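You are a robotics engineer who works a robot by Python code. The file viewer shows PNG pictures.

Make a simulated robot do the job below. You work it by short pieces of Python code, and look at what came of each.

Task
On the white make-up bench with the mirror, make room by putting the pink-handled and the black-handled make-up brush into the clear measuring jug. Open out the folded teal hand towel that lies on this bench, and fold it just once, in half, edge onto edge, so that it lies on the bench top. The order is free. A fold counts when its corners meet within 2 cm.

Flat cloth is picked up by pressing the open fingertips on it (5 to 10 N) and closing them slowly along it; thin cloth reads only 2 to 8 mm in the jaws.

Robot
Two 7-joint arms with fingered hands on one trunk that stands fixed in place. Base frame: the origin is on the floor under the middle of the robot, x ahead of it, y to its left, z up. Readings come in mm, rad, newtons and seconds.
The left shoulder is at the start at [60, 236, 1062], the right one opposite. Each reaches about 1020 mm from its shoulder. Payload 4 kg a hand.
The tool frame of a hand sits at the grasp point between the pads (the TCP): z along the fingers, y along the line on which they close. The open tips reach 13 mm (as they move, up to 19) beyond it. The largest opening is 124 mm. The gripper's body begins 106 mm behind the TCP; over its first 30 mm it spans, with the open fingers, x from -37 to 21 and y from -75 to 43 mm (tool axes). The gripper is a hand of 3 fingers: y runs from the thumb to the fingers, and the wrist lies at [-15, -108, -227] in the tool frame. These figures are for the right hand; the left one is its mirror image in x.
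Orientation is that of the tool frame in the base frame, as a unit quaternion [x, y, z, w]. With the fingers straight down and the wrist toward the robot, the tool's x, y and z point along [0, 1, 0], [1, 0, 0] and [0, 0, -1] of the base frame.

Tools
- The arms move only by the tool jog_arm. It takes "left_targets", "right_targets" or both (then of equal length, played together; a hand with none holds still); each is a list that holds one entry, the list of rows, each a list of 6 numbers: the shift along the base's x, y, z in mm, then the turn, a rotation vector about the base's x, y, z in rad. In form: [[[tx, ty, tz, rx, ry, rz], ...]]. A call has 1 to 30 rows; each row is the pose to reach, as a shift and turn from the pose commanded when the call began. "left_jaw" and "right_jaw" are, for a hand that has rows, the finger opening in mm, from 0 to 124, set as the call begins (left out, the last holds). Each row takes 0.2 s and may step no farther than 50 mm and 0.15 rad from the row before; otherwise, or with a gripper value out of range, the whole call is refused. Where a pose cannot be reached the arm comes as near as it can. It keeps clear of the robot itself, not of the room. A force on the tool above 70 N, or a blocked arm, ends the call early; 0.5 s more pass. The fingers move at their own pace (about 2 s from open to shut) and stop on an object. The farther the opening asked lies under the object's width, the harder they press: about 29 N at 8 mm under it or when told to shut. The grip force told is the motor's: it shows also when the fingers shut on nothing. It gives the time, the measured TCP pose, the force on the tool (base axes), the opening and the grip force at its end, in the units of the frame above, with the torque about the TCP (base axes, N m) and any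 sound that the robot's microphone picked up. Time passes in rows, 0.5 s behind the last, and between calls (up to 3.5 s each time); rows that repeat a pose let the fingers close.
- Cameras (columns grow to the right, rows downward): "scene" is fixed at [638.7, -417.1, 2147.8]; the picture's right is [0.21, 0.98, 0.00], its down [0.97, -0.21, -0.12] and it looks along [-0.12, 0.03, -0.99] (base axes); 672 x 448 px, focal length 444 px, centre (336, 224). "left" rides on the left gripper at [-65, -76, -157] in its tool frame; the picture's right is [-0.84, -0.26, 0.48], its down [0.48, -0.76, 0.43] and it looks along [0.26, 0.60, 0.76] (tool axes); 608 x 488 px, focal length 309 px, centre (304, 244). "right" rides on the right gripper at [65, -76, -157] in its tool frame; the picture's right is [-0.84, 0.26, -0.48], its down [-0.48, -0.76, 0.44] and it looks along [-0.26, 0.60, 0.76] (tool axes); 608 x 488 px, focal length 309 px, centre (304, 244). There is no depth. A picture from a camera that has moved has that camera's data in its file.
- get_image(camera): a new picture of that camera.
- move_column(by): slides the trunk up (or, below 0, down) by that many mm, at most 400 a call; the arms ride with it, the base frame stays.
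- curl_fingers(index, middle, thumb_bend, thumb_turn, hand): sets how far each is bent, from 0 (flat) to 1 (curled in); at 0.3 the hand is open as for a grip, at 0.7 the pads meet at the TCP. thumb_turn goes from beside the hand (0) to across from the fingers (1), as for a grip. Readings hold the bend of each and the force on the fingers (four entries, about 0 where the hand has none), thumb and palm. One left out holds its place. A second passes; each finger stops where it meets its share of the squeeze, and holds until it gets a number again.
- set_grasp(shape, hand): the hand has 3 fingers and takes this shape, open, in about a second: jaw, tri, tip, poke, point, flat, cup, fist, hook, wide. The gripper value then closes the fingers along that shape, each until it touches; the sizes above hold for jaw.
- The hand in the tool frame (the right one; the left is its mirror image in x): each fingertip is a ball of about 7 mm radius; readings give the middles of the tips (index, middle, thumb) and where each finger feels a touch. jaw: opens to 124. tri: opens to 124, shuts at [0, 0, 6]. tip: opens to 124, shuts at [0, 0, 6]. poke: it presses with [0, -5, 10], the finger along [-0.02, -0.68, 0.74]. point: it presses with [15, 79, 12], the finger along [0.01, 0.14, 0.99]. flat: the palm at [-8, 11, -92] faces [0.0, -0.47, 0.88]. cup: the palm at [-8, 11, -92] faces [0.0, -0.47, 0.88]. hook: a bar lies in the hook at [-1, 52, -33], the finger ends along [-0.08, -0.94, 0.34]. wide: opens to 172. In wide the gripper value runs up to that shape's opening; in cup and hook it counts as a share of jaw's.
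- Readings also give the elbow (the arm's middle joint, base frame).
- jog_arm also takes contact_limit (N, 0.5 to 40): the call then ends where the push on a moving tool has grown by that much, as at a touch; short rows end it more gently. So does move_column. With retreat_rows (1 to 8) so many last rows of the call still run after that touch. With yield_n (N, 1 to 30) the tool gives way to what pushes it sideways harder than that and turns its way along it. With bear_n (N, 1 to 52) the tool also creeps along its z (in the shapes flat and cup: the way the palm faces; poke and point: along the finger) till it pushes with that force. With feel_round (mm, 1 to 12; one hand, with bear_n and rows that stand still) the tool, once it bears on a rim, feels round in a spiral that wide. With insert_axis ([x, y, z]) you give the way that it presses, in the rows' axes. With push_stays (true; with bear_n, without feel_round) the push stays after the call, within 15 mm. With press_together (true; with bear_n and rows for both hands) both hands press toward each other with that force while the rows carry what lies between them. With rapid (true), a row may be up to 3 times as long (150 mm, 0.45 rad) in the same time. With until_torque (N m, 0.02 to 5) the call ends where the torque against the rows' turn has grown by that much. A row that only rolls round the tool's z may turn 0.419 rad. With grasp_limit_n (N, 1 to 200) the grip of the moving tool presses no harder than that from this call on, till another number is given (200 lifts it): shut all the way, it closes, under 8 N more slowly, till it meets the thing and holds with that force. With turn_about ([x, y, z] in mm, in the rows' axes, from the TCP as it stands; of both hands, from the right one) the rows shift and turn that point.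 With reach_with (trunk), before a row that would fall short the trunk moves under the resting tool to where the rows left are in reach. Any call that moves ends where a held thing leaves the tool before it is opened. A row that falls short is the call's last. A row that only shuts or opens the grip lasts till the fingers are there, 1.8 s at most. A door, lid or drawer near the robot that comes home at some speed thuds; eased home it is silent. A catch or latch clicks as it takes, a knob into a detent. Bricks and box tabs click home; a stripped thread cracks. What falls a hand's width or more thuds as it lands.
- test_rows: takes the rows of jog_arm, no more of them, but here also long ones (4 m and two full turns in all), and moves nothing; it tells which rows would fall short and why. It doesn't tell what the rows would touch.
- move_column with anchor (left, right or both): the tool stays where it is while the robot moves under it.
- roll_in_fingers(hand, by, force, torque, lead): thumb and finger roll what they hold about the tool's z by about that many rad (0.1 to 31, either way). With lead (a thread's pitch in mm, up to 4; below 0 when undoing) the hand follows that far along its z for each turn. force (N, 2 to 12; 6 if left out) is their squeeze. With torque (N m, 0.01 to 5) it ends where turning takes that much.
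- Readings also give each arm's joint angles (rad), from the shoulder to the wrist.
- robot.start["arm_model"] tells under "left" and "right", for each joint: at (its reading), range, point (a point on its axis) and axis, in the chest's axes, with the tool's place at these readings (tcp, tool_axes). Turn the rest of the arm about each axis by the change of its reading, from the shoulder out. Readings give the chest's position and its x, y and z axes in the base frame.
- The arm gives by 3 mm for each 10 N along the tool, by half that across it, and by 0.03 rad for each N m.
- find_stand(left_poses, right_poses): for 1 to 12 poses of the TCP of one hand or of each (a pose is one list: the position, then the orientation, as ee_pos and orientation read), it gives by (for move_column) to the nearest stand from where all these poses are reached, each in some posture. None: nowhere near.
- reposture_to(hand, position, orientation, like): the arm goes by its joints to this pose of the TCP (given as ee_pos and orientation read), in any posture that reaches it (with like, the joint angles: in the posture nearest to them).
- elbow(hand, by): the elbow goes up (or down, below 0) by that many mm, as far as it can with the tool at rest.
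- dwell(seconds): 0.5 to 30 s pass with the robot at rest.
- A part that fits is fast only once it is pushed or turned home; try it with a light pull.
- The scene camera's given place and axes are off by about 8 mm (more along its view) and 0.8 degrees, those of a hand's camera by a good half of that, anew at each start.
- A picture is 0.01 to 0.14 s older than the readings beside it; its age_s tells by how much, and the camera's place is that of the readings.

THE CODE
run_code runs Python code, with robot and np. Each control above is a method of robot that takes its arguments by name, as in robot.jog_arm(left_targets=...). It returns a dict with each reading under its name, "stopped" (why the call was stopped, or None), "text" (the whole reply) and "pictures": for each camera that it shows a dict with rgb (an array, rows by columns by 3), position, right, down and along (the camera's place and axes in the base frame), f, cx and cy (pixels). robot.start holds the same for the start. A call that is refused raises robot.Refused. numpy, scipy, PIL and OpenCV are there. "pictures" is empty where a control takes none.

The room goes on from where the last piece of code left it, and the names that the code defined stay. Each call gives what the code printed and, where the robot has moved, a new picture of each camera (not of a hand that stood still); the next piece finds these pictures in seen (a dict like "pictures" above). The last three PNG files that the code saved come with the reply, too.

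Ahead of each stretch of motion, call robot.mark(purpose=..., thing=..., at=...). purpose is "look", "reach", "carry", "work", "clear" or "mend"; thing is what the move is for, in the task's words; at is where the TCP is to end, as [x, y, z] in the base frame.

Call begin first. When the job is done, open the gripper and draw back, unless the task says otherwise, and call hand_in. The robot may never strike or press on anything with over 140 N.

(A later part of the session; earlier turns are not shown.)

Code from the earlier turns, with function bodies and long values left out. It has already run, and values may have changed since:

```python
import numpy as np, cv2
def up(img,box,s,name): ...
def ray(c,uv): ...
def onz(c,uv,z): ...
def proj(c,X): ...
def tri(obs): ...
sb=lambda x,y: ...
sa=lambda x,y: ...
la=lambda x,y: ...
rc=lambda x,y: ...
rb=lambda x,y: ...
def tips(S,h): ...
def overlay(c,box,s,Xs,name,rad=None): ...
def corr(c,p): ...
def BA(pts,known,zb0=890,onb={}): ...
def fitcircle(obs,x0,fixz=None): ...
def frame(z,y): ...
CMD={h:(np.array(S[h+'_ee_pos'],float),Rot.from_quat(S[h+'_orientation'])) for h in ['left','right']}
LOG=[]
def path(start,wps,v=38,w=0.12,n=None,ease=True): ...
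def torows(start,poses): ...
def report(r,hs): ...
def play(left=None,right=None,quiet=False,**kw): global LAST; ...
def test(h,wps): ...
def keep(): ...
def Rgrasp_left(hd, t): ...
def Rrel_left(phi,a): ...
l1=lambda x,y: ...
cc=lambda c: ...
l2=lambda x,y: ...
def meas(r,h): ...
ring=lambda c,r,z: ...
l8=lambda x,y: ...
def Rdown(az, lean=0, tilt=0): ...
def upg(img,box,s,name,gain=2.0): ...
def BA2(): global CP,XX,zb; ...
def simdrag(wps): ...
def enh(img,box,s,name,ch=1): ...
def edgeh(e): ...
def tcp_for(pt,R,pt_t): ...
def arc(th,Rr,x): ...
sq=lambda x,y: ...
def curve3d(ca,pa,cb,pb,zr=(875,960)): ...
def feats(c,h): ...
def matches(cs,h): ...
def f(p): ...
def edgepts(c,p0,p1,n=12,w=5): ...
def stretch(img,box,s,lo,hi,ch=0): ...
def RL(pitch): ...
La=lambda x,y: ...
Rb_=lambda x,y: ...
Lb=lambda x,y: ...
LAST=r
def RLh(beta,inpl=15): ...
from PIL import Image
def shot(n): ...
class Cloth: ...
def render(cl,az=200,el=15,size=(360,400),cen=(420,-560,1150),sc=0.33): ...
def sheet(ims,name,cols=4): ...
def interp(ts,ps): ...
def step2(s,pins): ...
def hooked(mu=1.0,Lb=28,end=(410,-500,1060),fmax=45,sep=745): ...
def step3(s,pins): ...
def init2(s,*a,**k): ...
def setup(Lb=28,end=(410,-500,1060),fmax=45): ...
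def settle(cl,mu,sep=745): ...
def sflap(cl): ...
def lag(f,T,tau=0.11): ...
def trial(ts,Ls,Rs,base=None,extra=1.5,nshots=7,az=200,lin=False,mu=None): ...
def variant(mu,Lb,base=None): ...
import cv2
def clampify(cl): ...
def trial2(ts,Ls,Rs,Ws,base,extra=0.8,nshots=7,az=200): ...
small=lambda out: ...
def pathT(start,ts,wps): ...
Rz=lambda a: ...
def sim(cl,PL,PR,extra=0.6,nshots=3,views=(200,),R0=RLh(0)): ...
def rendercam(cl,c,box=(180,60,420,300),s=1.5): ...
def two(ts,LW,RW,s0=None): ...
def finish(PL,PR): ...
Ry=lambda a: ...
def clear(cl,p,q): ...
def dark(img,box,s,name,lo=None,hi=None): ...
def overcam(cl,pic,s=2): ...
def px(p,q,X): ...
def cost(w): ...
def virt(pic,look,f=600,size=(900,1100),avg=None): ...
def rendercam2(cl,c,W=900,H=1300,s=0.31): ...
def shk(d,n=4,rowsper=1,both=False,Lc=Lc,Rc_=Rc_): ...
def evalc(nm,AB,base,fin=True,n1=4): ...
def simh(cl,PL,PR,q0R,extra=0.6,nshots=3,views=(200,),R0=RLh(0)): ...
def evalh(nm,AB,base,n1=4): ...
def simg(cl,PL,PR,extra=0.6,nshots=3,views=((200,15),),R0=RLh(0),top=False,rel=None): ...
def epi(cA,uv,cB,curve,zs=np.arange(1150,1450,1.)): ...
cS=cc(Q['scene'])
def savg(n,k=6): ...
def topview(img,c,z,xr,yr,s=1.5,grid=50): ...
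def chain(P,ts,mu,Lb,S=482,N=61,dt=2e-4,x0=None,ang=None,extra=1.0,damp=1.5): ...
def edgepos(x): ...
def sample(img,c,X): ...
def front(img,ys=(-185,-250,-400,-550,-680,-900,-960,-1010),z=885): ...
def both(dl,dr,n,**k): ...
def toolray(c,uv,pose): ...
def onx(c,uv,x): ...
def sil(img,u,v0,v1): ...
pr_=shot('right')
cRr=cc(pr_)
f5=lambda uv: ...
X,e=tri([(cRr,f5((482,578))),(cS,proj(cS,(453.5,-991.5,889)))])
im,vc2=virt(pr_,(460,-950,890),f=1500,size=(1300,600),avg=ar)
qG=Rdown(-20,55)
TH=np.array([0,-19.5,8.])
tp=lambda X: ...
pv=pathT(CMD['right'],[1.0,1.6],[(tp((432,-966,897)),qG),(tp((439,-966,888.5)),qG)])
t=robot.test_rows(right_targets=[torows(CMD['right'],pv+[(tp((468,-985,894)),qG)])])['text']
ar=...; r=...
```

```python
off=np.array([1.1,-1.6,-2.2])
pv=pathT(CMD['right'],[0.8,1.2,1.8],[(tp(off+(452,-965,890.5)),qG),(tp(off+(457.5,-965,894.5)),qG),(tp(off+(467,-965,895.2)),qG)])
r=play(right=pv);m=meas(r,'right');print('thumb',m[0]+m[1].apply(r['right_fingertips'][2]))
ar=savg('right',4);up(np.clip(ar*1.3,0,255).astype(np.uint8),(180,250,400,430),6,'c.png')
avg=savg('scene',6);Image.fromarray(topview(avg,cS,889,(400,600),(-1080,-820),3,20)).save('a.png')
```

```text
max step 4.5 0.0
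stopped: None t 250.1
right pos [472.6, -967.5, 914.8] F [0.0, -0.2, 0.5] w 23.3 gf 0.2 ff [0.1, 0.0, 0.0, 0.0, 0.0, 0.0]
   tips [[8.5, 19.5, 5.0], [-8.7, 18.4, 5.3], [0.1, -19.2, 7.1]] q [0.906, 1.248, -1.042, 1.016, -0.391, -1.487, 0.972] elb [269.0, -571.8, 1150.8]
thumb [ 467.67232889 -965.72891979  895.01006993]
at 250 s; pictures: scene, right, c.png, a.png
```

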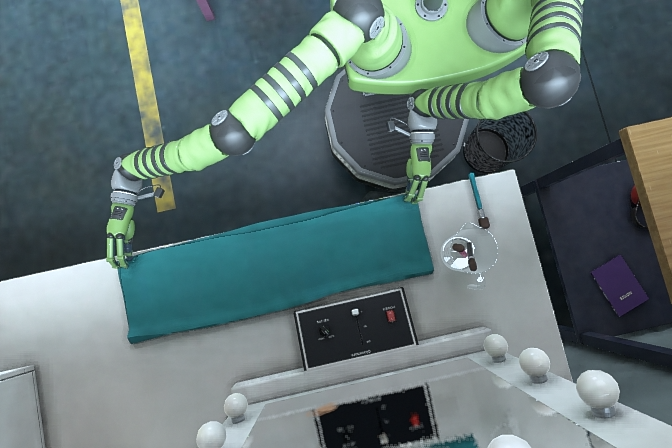

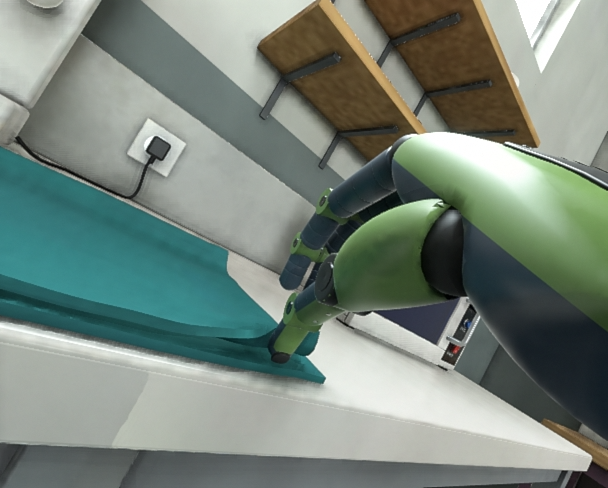

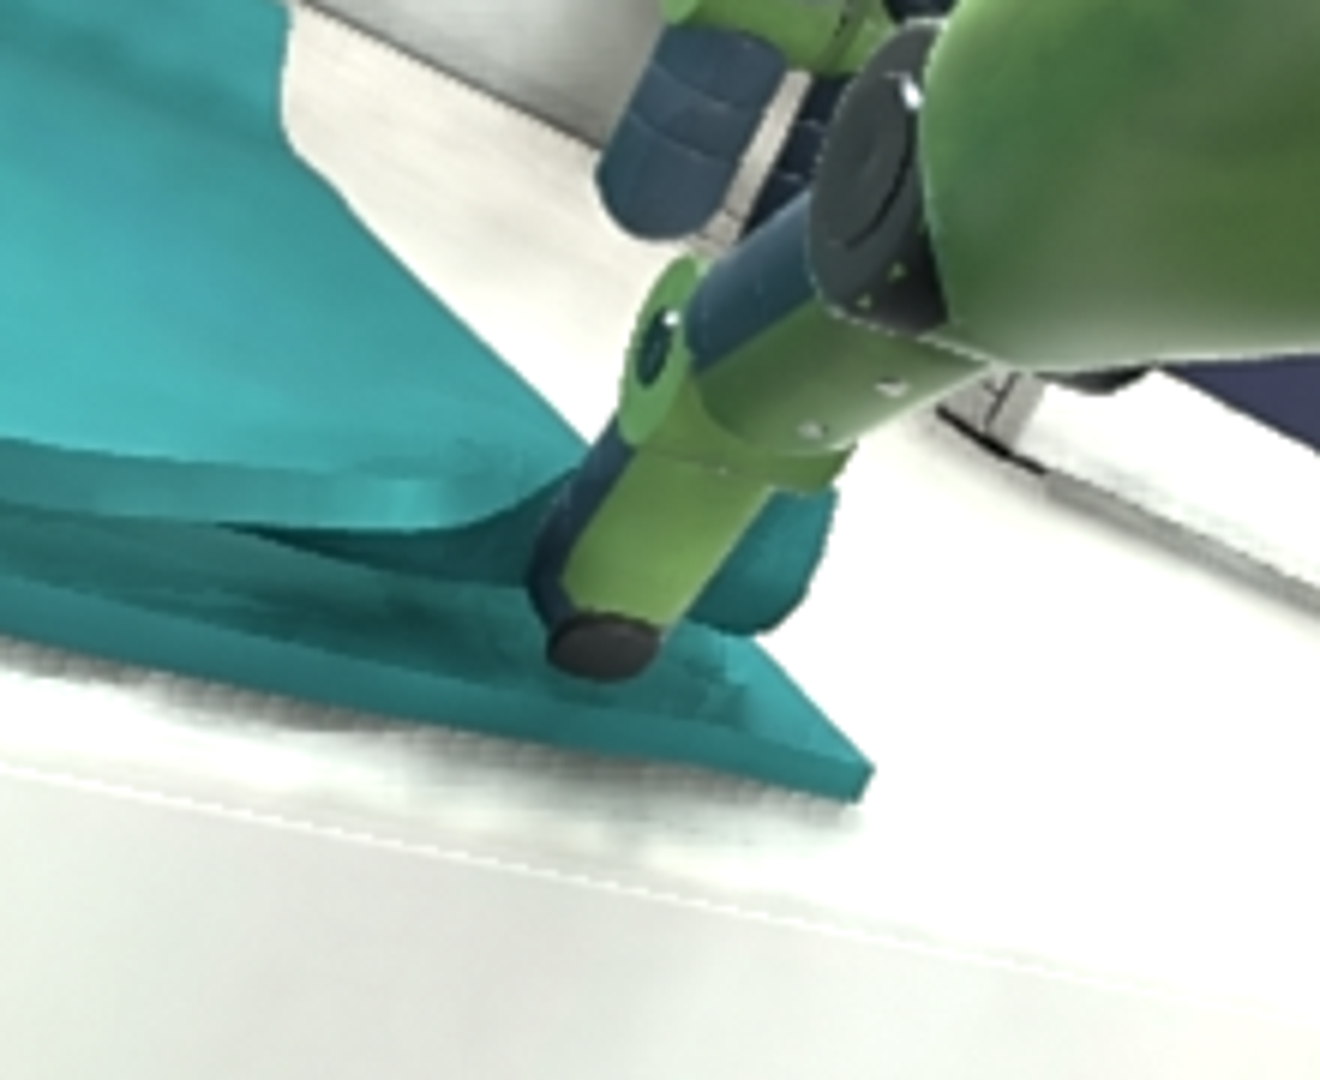

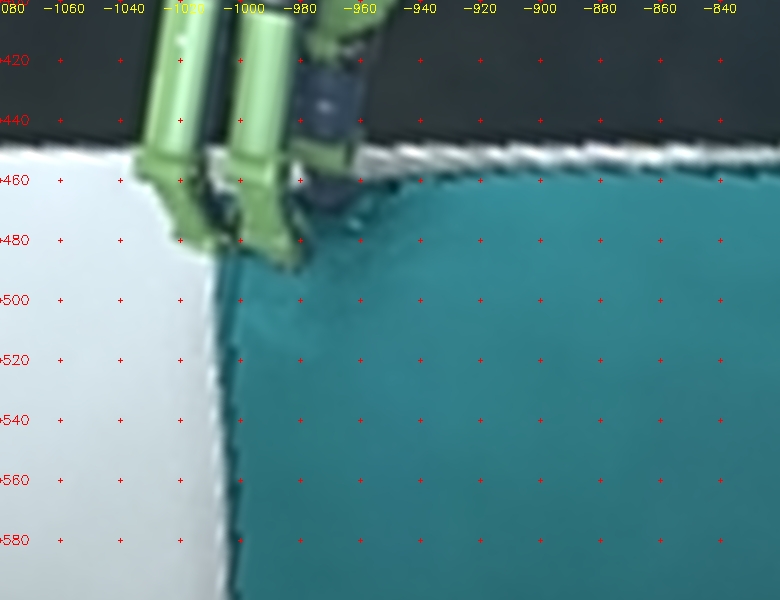

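```python
P=keep();pr_=shot('right');cRr=cc(pr_)
f6=lambda uv:np.array(uv)/6+[180,250]-0.42
def ony(c,uv,y):
    p,d=ray(c,uv);return p+d*(y-p[1])/d[1]
print('L1',[np.round(ony(cRr,f6((835,490)),y),1) for y in (-983,-986,-989)])
print('lip',[np.round(onx(cRr,f6((565,475)),x),1) for x in (466,470,474,478)])
print('lip',[np.round(onx(cRr,f6((430,505)),x),1) for x in (462,466,470)])
print('L2',np.round(onz(cRr,f6((873,770)),886),1),np.round(onz(cRr,f6((858,803)),881),1))
```

```text
L1 [array([ 466.1, -983. ,  912.7]), array([ 469.1, -986. ,  912. ]), array([ 472.1, -989. ,  911.3])]
lip [array([ 466. , -952.5,  905.1]), array([ 470. , -955.6,  903.9]), array([ 474. , -958.7,  902.8]), array([ 478. , -961.8,  901.6])]
lip [array([ 462. , -938.6,  900.2]), array([ 466. , -941.4,  898.8]), array([ 470. , -944.1,  897.5])]
L2 [  467.6 -1009.6   886. ] [  470.1 -1012.9   881. ]
at 250 s; pictures: none, as the robot has not moved
```

```python
pr=shot('right');pl=shot('left');ar=savg('right',6);al=savg('left',6);aS=savg('scene',6)
Image.fromarray(ar.astype(np.uint8)).resize((1216,976),Image.BICUBIC).save('r.png')
Image.fromarray(al.astype(np.uint8)).resize((1216,976),Image.BICUBIC).save('l.png')
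Image.fromarray(topview(aS,cS,886,(380,780),(-1080,-60),1.3)).save('s.png')
print({k:v for k,v in LAST.items() if k not in('pictures','text')})
print(TH)
```

```text
{'stopped': None, 'clock': 250.1, 'left_ee_pos': [468.4, -174.9, 908.6], 'left_orientation': [0.693, 0.637, 0.137, 0.31], 'left_wrist_force': [-0.3, -0.6, 0.5], 'left_moment': [0.0, 0.02, -0.03], 'left_width': 0.0, 'left_grasp_force': 14.1, 'left_shape': 'jaw', 'left_bend': [0.71, 0.7, 0.67, 1.0], 'left_finger forces': [0.0, 0.0, 0.0, 0.0, 0.0, 0.0], 'left_fingertips': [[-8.2, 3.9, 5.6], [8.8, 4.6, 6.5], [1.8, -11.0, 8.1]], 'left_joint angles': [-0.62, 1.215, 0.3, 2.225, -2.48, 1.653, 2.941], 'left_elbow': [369.5, 51.6, 1338.4], 'right_ee_pos': [472.6, -967.5, 914.8], 'right_orientation': [0.726, 0.51, 0.262, 0.379], 'right_wrist_force': [0.0, -0.2, 0.5], 'right_moment': [-0.02, 0.0, -0.05], 'right_width': 23.3, 'right_grasp_force': 0.2, 'right_shape': 'jaw', 'right_bend': [0.62, 0.62, 0.63, 1.0], 'right_finger forces': [0.1, 0.0, 0.0, 0.0, 0.0, 0.0], 'right_fingertips': [[8.5, 19.5, 5.0], [-8.7, 18.4, 5.3], [0.1, -19.2, 7.1]], 'right_joint angles': [0.906, 1.248, -1.042, 1.016, -0.391, -1.487, 0.972], 'right_elbow': [269.0, -571.8, 1150.8], "right joints allow a turn about the tool's z of": [3.491, -0.698], 'trunk travel left (down, up)': [-524.0, 66.0], 'chest position': [1.6, -3.6, 1158.9], 'chest axes': [[1.0, 0.0, -0.0017], [0.0, 1.0, 0.0024], [0.0017, -0.0024, 1.0]]}
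[  0.  -19.5   8. ]
at 250 s; pictures: r.png, l.png, s.png
```

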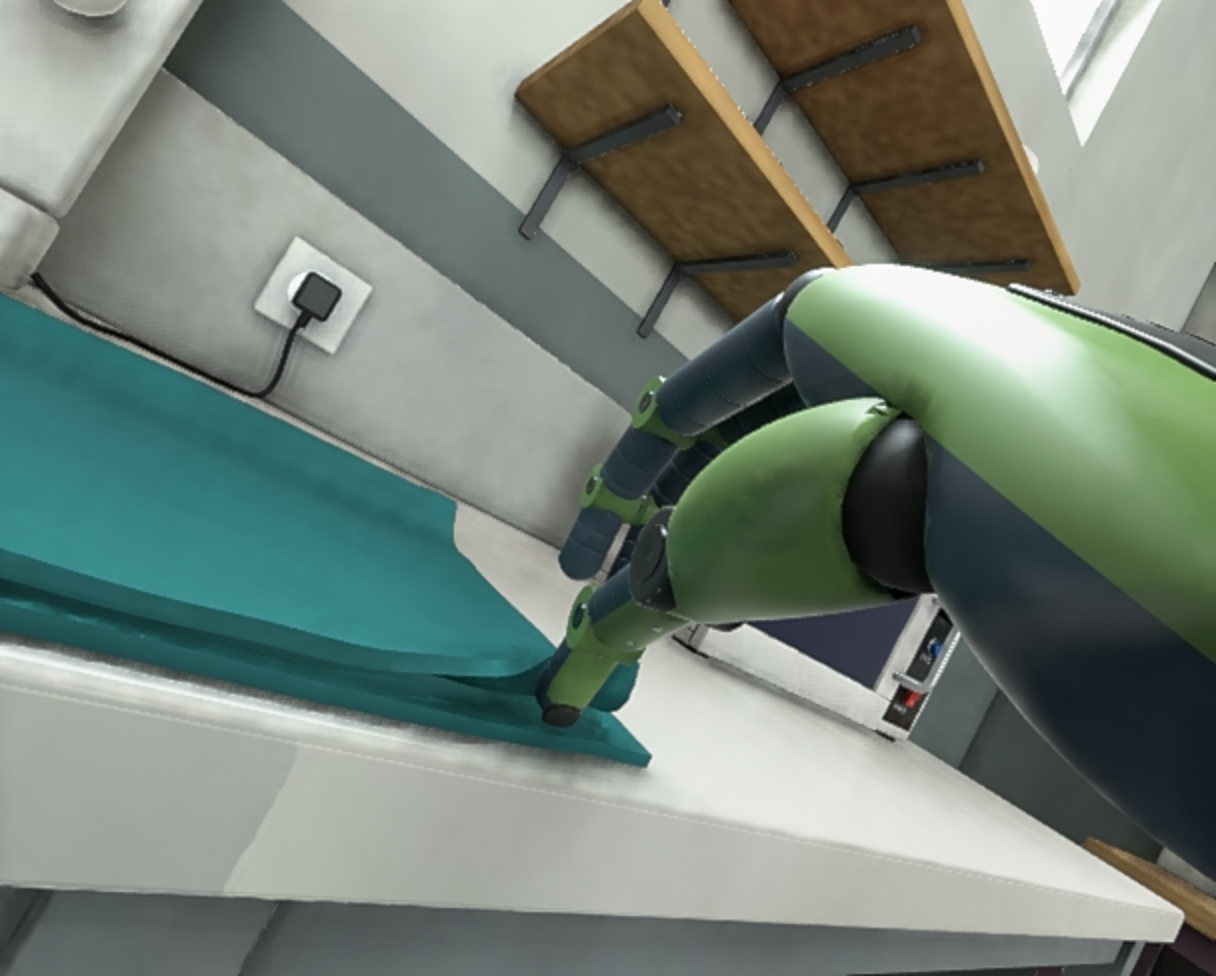

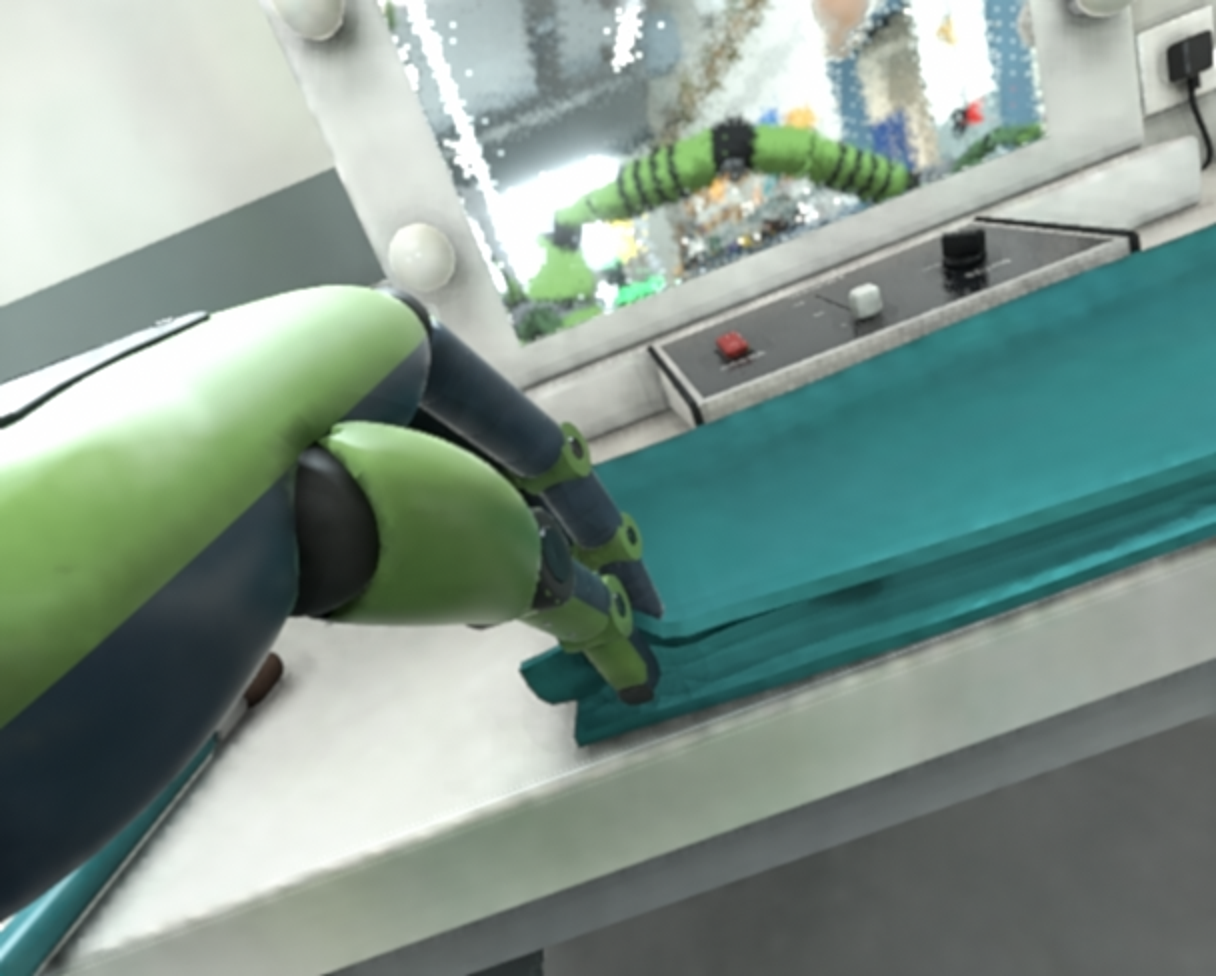

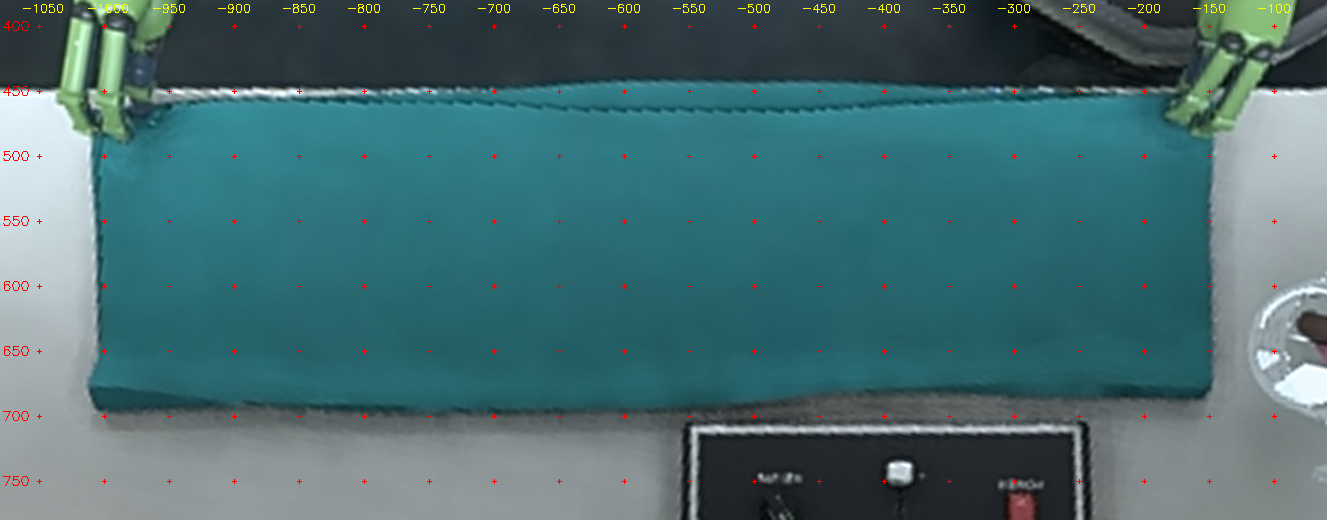

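```python
c=cc(pr)
im,cv_=virt(pr,(470,-968,900),f=2000,size=(1200,800),avg=ar)
im=np.clip((im/255.)**0.7*255,0,255).astype(np.uint8).copy()
P,Q=meas(LAST,'right')
for t in LAST['right_fingertips']:
    X=P+Q.apply(t);u=proj(cv_,X);print(X.round(1),np.round(u));cv2.circle(im,(int(u[0]),int(u[1])),int(7*2000/np.linalg.norm(X-cv_['position'])),(255,0,0),1)
Image.fromarray(im).save('r.png');print(cv_['position'])
Image.fromarray(topview(aS,cS,895,(420,540),(-1050,-900),7,grid=20)).save('s.png')
```

```text
code187:4: RuntimeWarning: invalid value encountered in power
  im=np.clip((im/255.)**0.7*255,0,255).astype(np.uint8).copy()
code187:4: RuntimeWarning: invalid value encountered in cast
  im=np.clip((im/255.)**0.7*255,0,255).astype(np.uint8).copy()
[ 489.9 -964.7  927.8] [438.  86.]
[ 483.7 -980.7  926.9] [607.  91.]
[ 467.7 -965.7  895. ] [598. 461.]
[ 333.58176919 -849.86318839  943.99910569]
at 250 s; pictures: r.png, s.png
```

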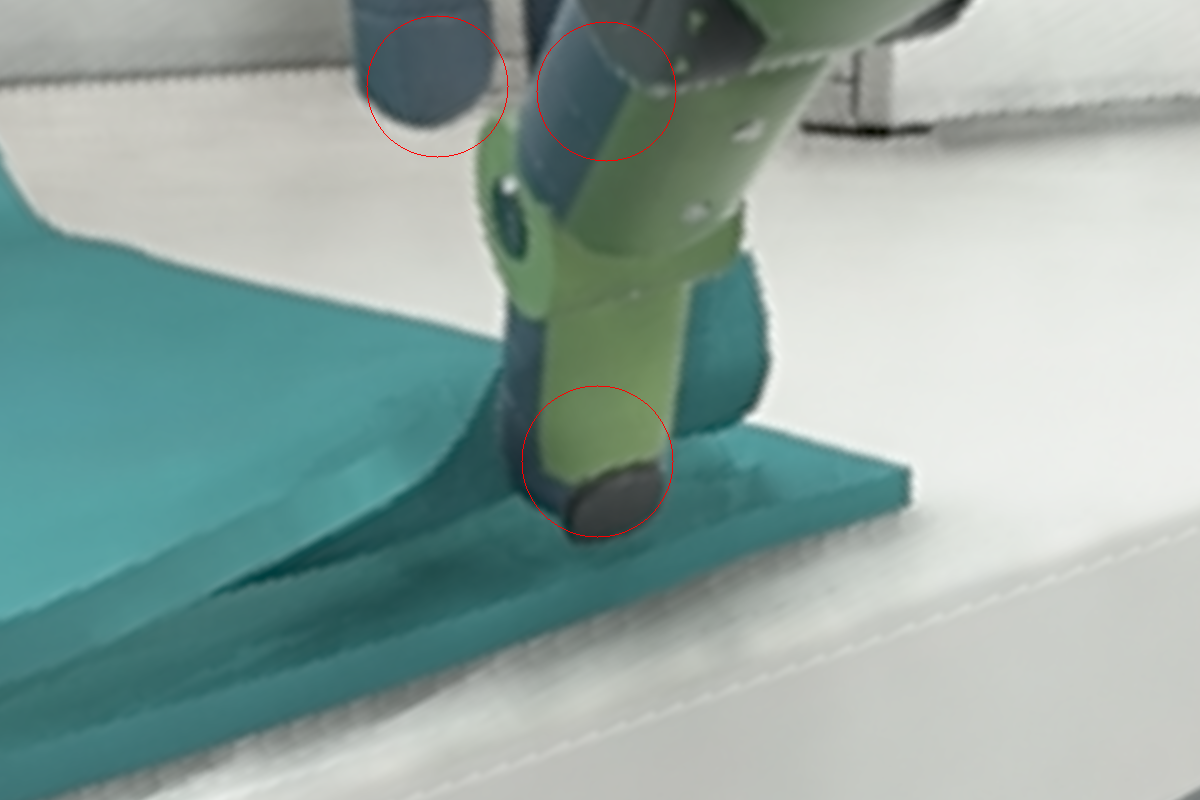

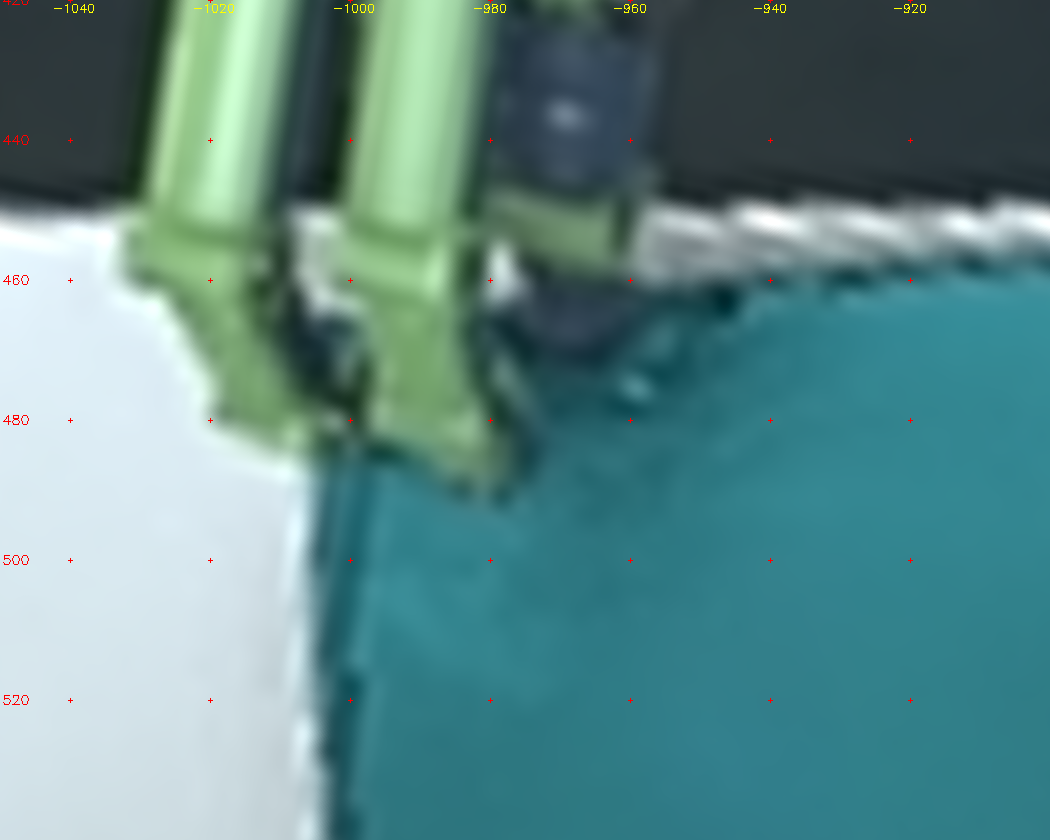

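```python
p0=CMD['right'][0].copy();ty=qG.apply([0,1,0])
robot.mark(purpose='mend',thing='teal hand towel',at=list(np.round(p0-7*ty,1)))
r=play(right=[(p0-s*ty,qG) for s in (3.5,7,7,7,7)],right_jaw=0,grasp_limit_n=11)
print(r['right_fingertips'],r['right_finger forces'])
def zoomR(look=(470,-975,900),f=1600):
    pr=shot('right');ar=savg('right',4)
    im,cv_=virt(pr,look,f=f,size=(1200,800),avg=ar)
    im=np.clip((np.clip(im,0,255)/255.)**0.7*255,0,255).astype(np.uint8).copy()
    return im,cv_
imR,cvR=zoomR();Image.fromarray(imR).save('r.png')
aS=savg('scene',6);Image.fromarray(topview(aS,cS,895,(420,540),(-1050,-900),7,grid=20)).save('s.png')
```

```text
stopped: None t 251.7
right pos [468.6, -967.3, 911.9] F [0.2, -0.1, 0.3] w 0.2 gf 11.2 ff [0.0, 0.0, 0.0, 0.0, 0.1, 0.1]
   tips [[8.1, -0.8, 4.7], [-9.2, 2.8, 4.9], [-0.5, -9.4, 6.6]] q [0.909, 1.253, -1.038, 1.019, -0.389, -1.496, 0.965] elb [268.5, -577.7, 1149.7]
[[8.1, -0.8, 4.7], [-9.2, 2.8, 4.9], [-0.5, -9.4, 6.6]] [0.0, 0.0, 0.0, 0.0, 0.1, 0.1]
at 252 s; pictures: scene, right, r.png, s.png
```

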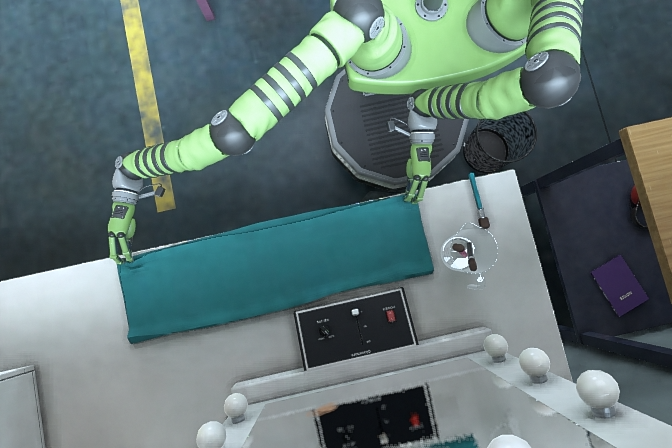

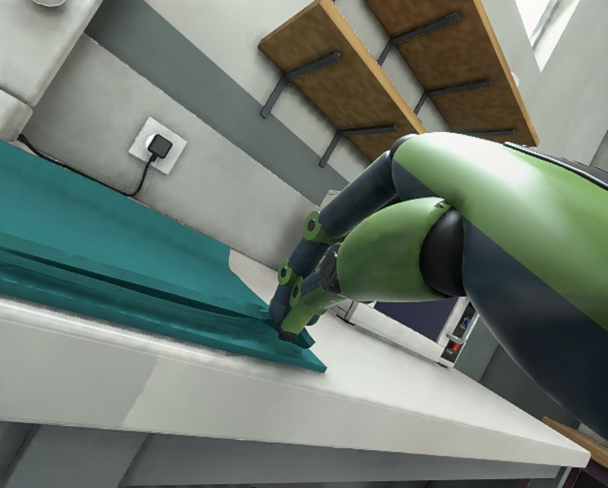

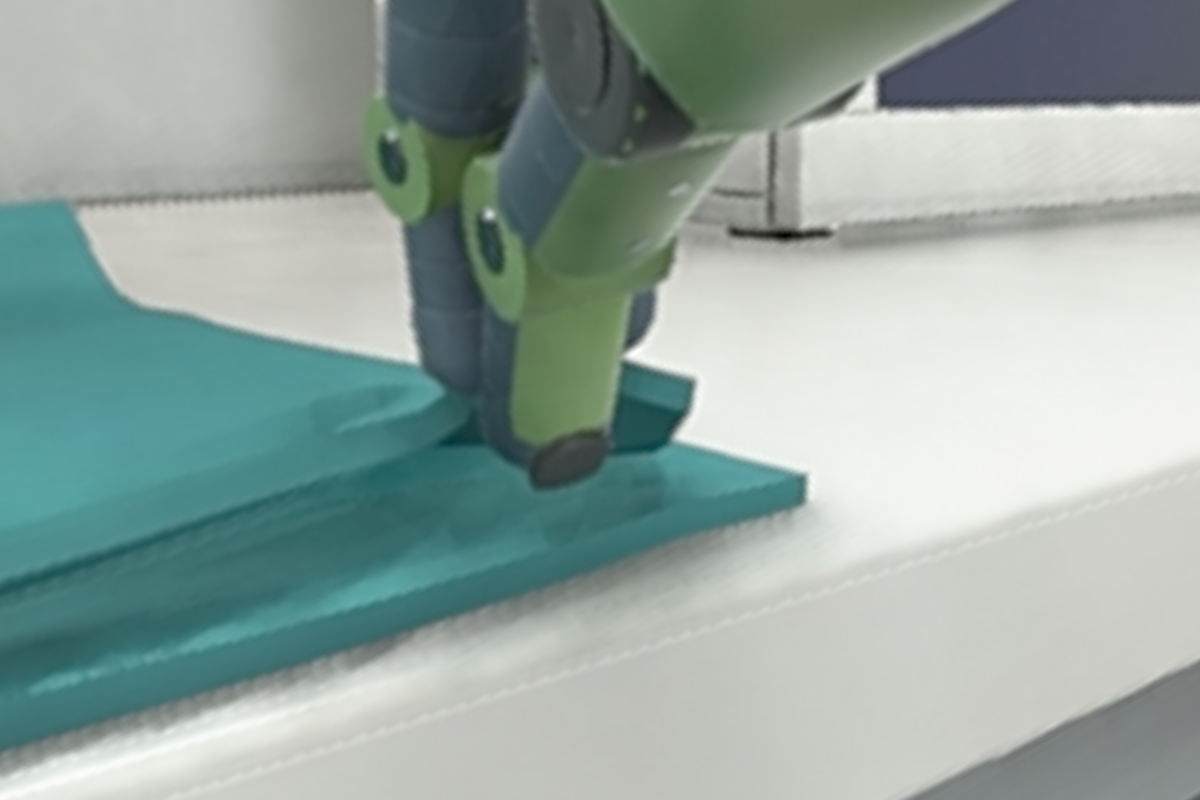

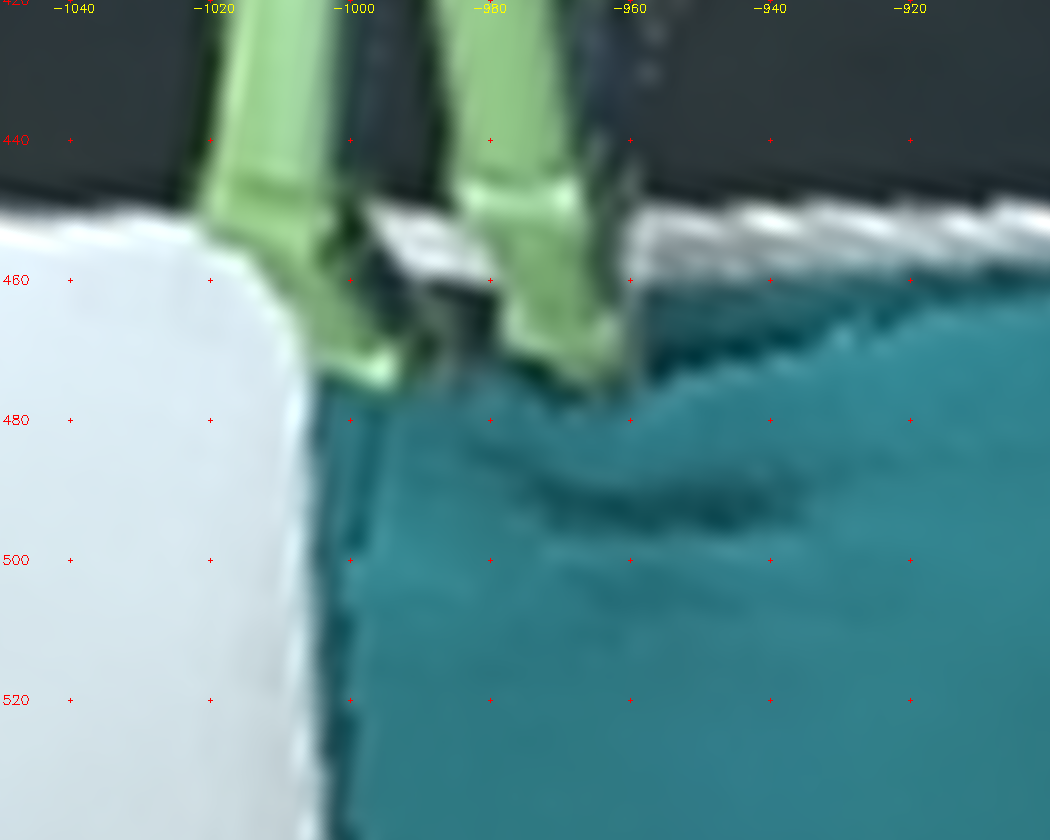

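```python
print(off)
W=[(tp(np.array(X)+off),qG) for X in [(464,-965,895),(474,-968,894.5),(483,-971,894.5)]]
print([w[0].round(1) for w in W],CMD['right'][0].round(1))
robot.mark(purpose='mend',thing='teal hand towel',at=list(np.round(W[-1][0],1)))
r=play(right=pathT(CMD['right'],[0.6,1.4,2.2],W),right_jaw=24)
P,Q=meas(r,'right');print([ (P+Q.apply(t)).round(1) for t in r['right_fingertips']])
imR,cvR=zoomR((478,-975,903));Image.fromarray(imR).save('r.png')
aS=savg('scene',6);Image.fromarray(topview(aS,cS,895,(420,540),(-1050,-900),7,grid=20)).save('s.png')
```

```text
[ 1.1 -1.6 -2.2]
[array([ 469.5, -968.2,  913.4]), array([ 479.5, -971.2,  912.9]), array([ 488.5, -974.2,  912.9])] [ 468.7 -966.8  907.8]
max step 4.0 0.0
stopped: None t 254.7
right pos [487.5, -973.9, 915.2] F [-1.1, 1.2, 0.1] w 24.8 gf 0.0 ff [0.1, 0.1, 0.0, 0.0, 0.0, 0.0]
   tips [[7.6, 18.8, 5.3], [-8.9, 18.0, 5.3], [0.2, -20.1, 8.1]] q [0.916, 1.262, -1.03, 0.949, -0.391, -1.436, 0.981] elb [266.8, -576.4, 1143.0]
[array([ 504.4, -971.9,  927.5]), array([ 498.3, -987.2,  926.9]), array([ 482.9, -972.1,  894.1])]
at 255 s; pictures: scene, right, r.png, s.png
```

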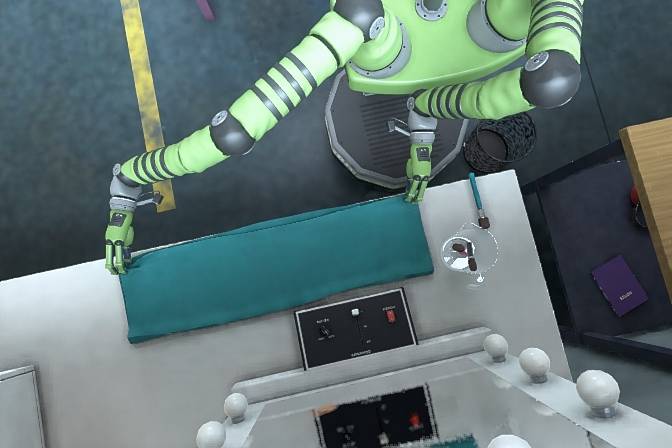

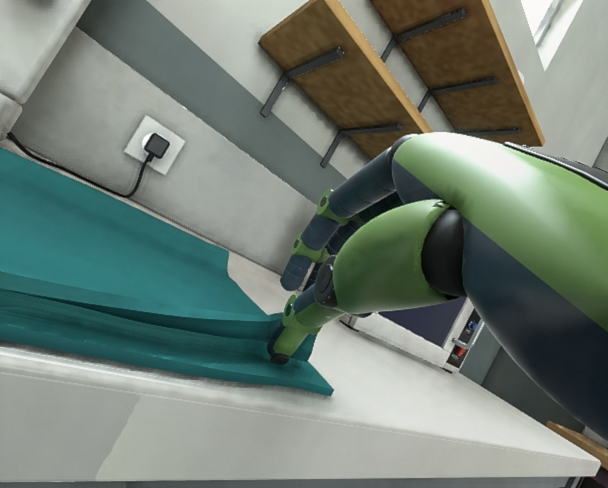

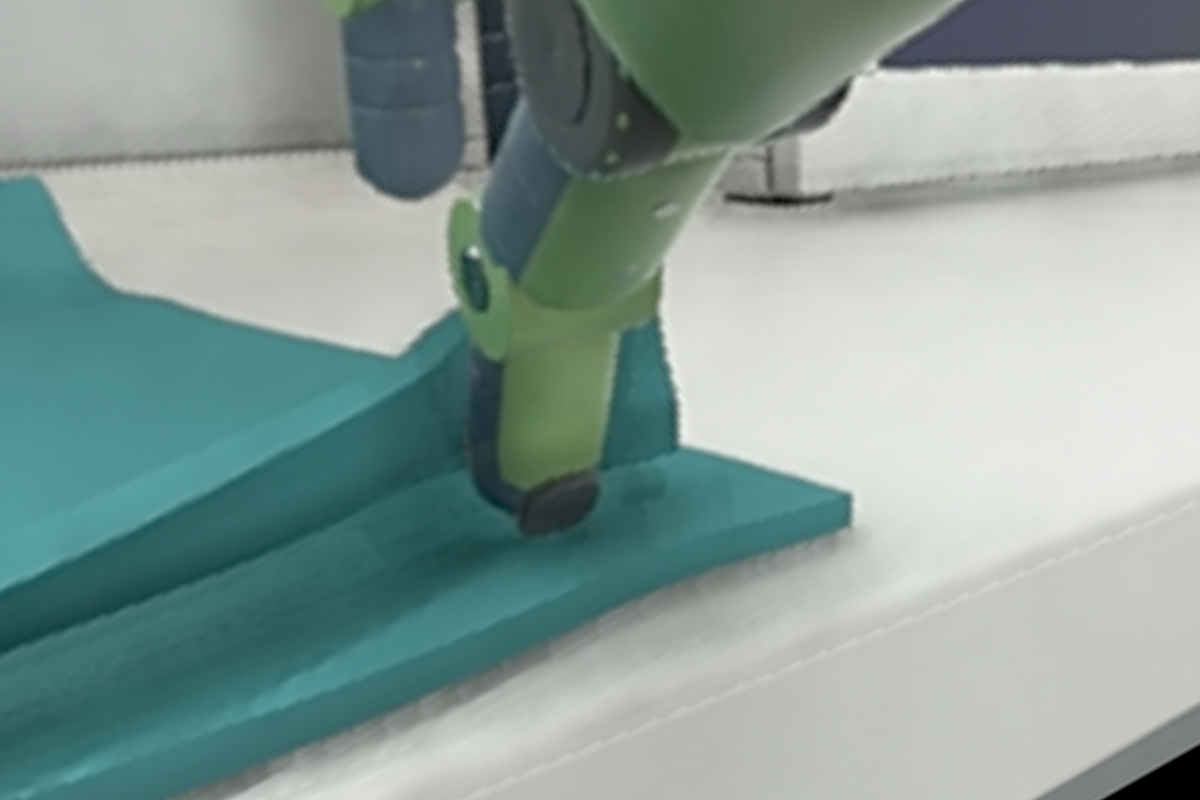

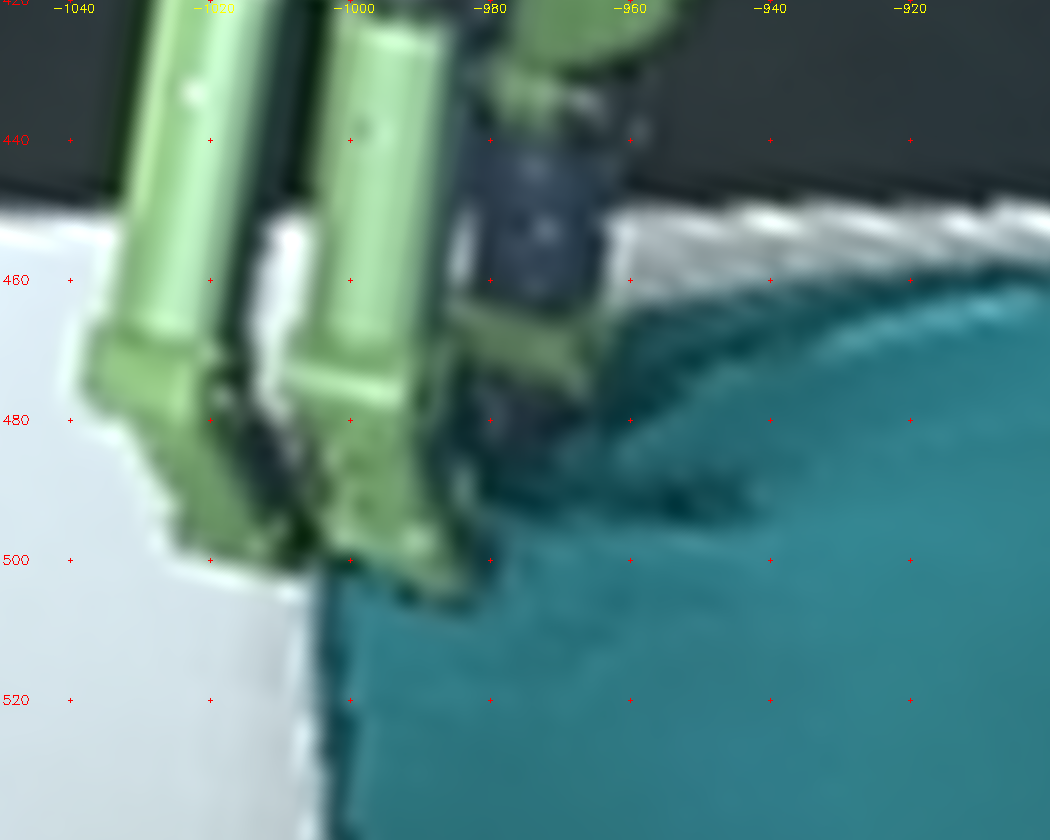

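```python
p0=CMD['right'][0].copy();ty=qG.apply([0,1,0])
robot.mark(purpose='mend',thing='teal hand towel',at=list(np.round(p0-7*ty,1)))
r=play(right=[(p0-s*ty,qG) for s in (3.5,7,7,7)],right_jaw=0,grasp_limit_n=14)
P,Q=meas(r,'right');print([ (P+Q.apply(t)).round(1) for t in r['right_fingertips']])
imR,cvR=zoomR((478,-975,903));Image.fromarray(imR).save('r.png')
aS=savg('scene',6);Image.fromarray(topview(aS,cS,895,(420,540),(-1050,-900),7,grid=20)).save('s.png')
```

```text
stopped: None t 256.1
right pos [484.3, -972.3, 910.0] F [-0.7, -0.2, 0.7] w 0.8 gf 14.3 ff [0.0, 0.0, 0.0, 0.0, 0.0, 0.0]
   tips [[8.1, 4.2, 5.3], [-9.0, 2.9, 6.0], [0.0, -14.0, 8.3]] q [0.92, 1.267, -1.026, 0.951, -0.389, -1.443, 0.974] elb [272.5, -577.3, 1138.0]
[array([ 493.4, -967. ,  910.3]), array([ 487.4, -983. ,  909. ]), array([ 483.1, -972. ,  893.8])]
at 256 s; pictures: scene, right, r.png, s.png
```

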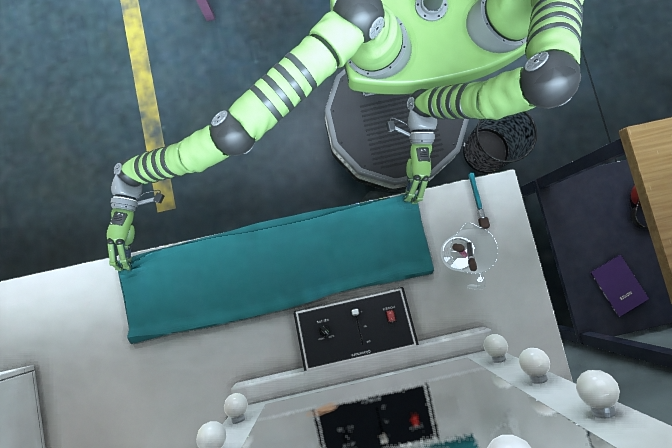

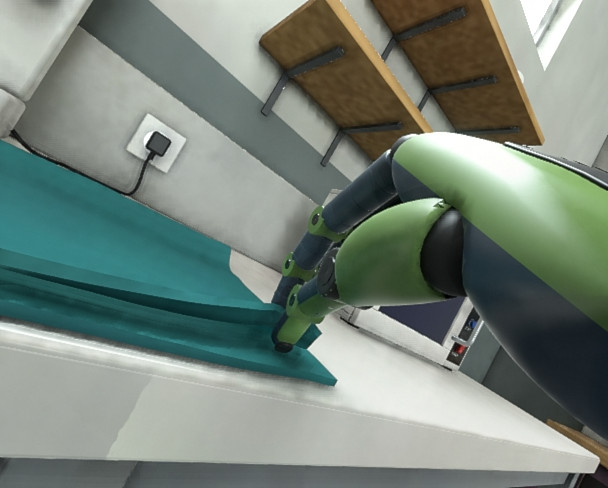

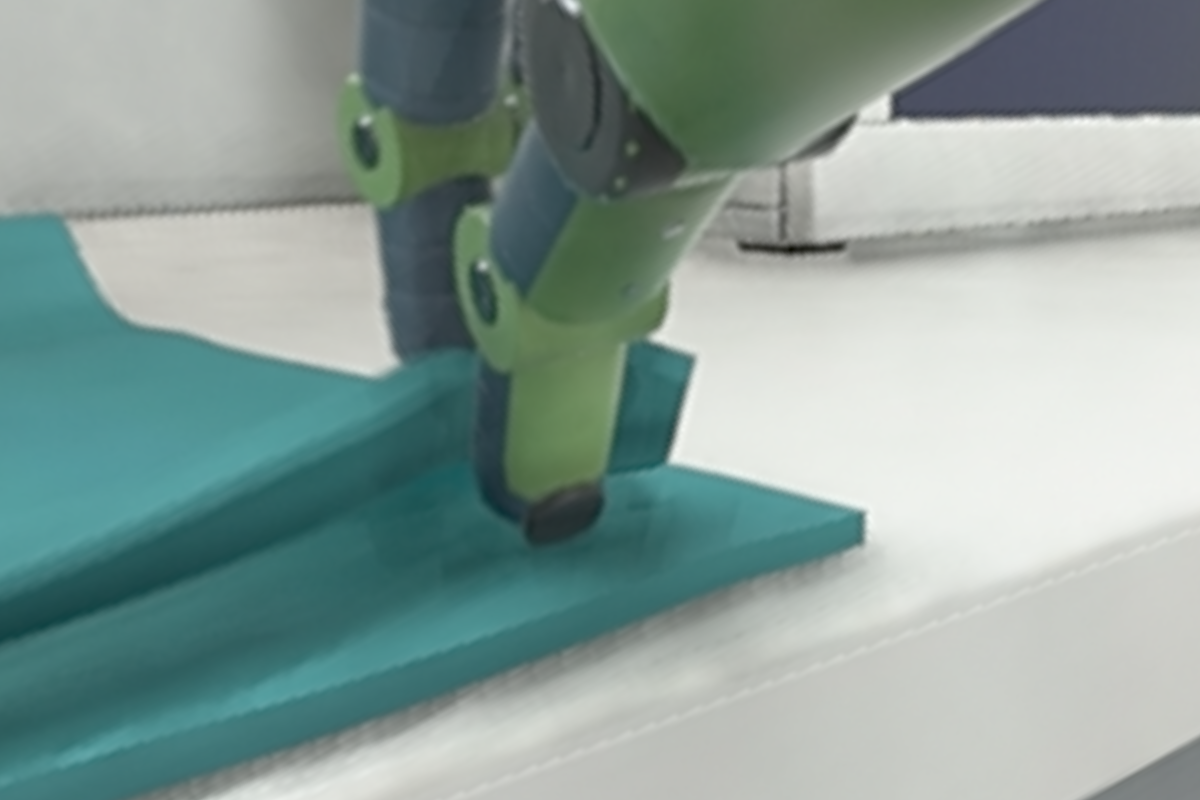

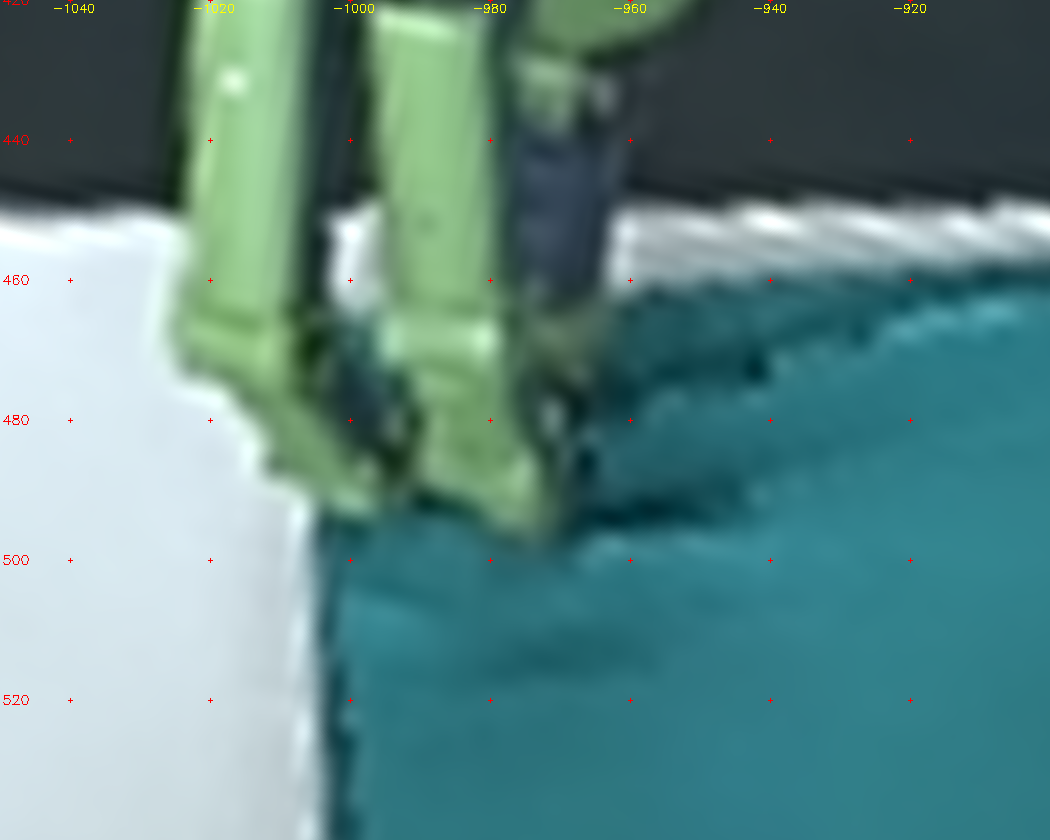

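```python
print('L2',onz(cvR,(865,511),886),onz(cvR,(865,542),881))
for x in (470,475,480,485): print('L1',onx(cvR,(695,357),x))
print('side top layer base',onz(cvR,(668,464),889), 'lower side',onz(cvR,(760,487),886))
for uv in [(0,790),(200,725),(400,660),(600,595)]: print('lower edge',onz(cvR,uv,886))
pl=shot('left');al=savg('left',4)
imL,cvL=virt(pl,(462,-165,900),f=1600,size=(1200,800),avg=al)
imL=np.clip((np.clip(imL,0,255)/255.)**0.7*255,0,255).astype(np.uint8).copy();Image.fromarray(imL).save('l.png');print(cvL['position'])
Image.fromarray(topview(aS,cS,888,(420,720),(-1050,-100),1.4,grid=50)).save('s.png')
```

```text
L2 [  466.82610832 -1009.50367428   886.        ] [  468.89601316 -1012.35708489   881.        ]
L1 [ 470.         -982.13413506  908.13255537]
L1 [ 475.         -987.26120642  906.9436884 ]
L1 [ 480.         -992.38827777  905.75482143]
L1 [ 485.         -997.51534913  904.56595446]
side top layer base [  492.4735286  -1000.30760829   889.        ] lower side [  483.90429885 -1008.96212647   886.        ]
lower edge [ 459.44313933 -897.28329636  886.        ]
lower edge [ 460.66870995 -914.53036983  886.        ]
lower edge [ 462.17356071 -935.70766567  886.        ]
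lower edge [ 464.0654297 -962.3313486  886.       ]
[ 305.11226511 -196.16675274  998.1968235 ]
at 256 s; pictures: l.png, s.png
```

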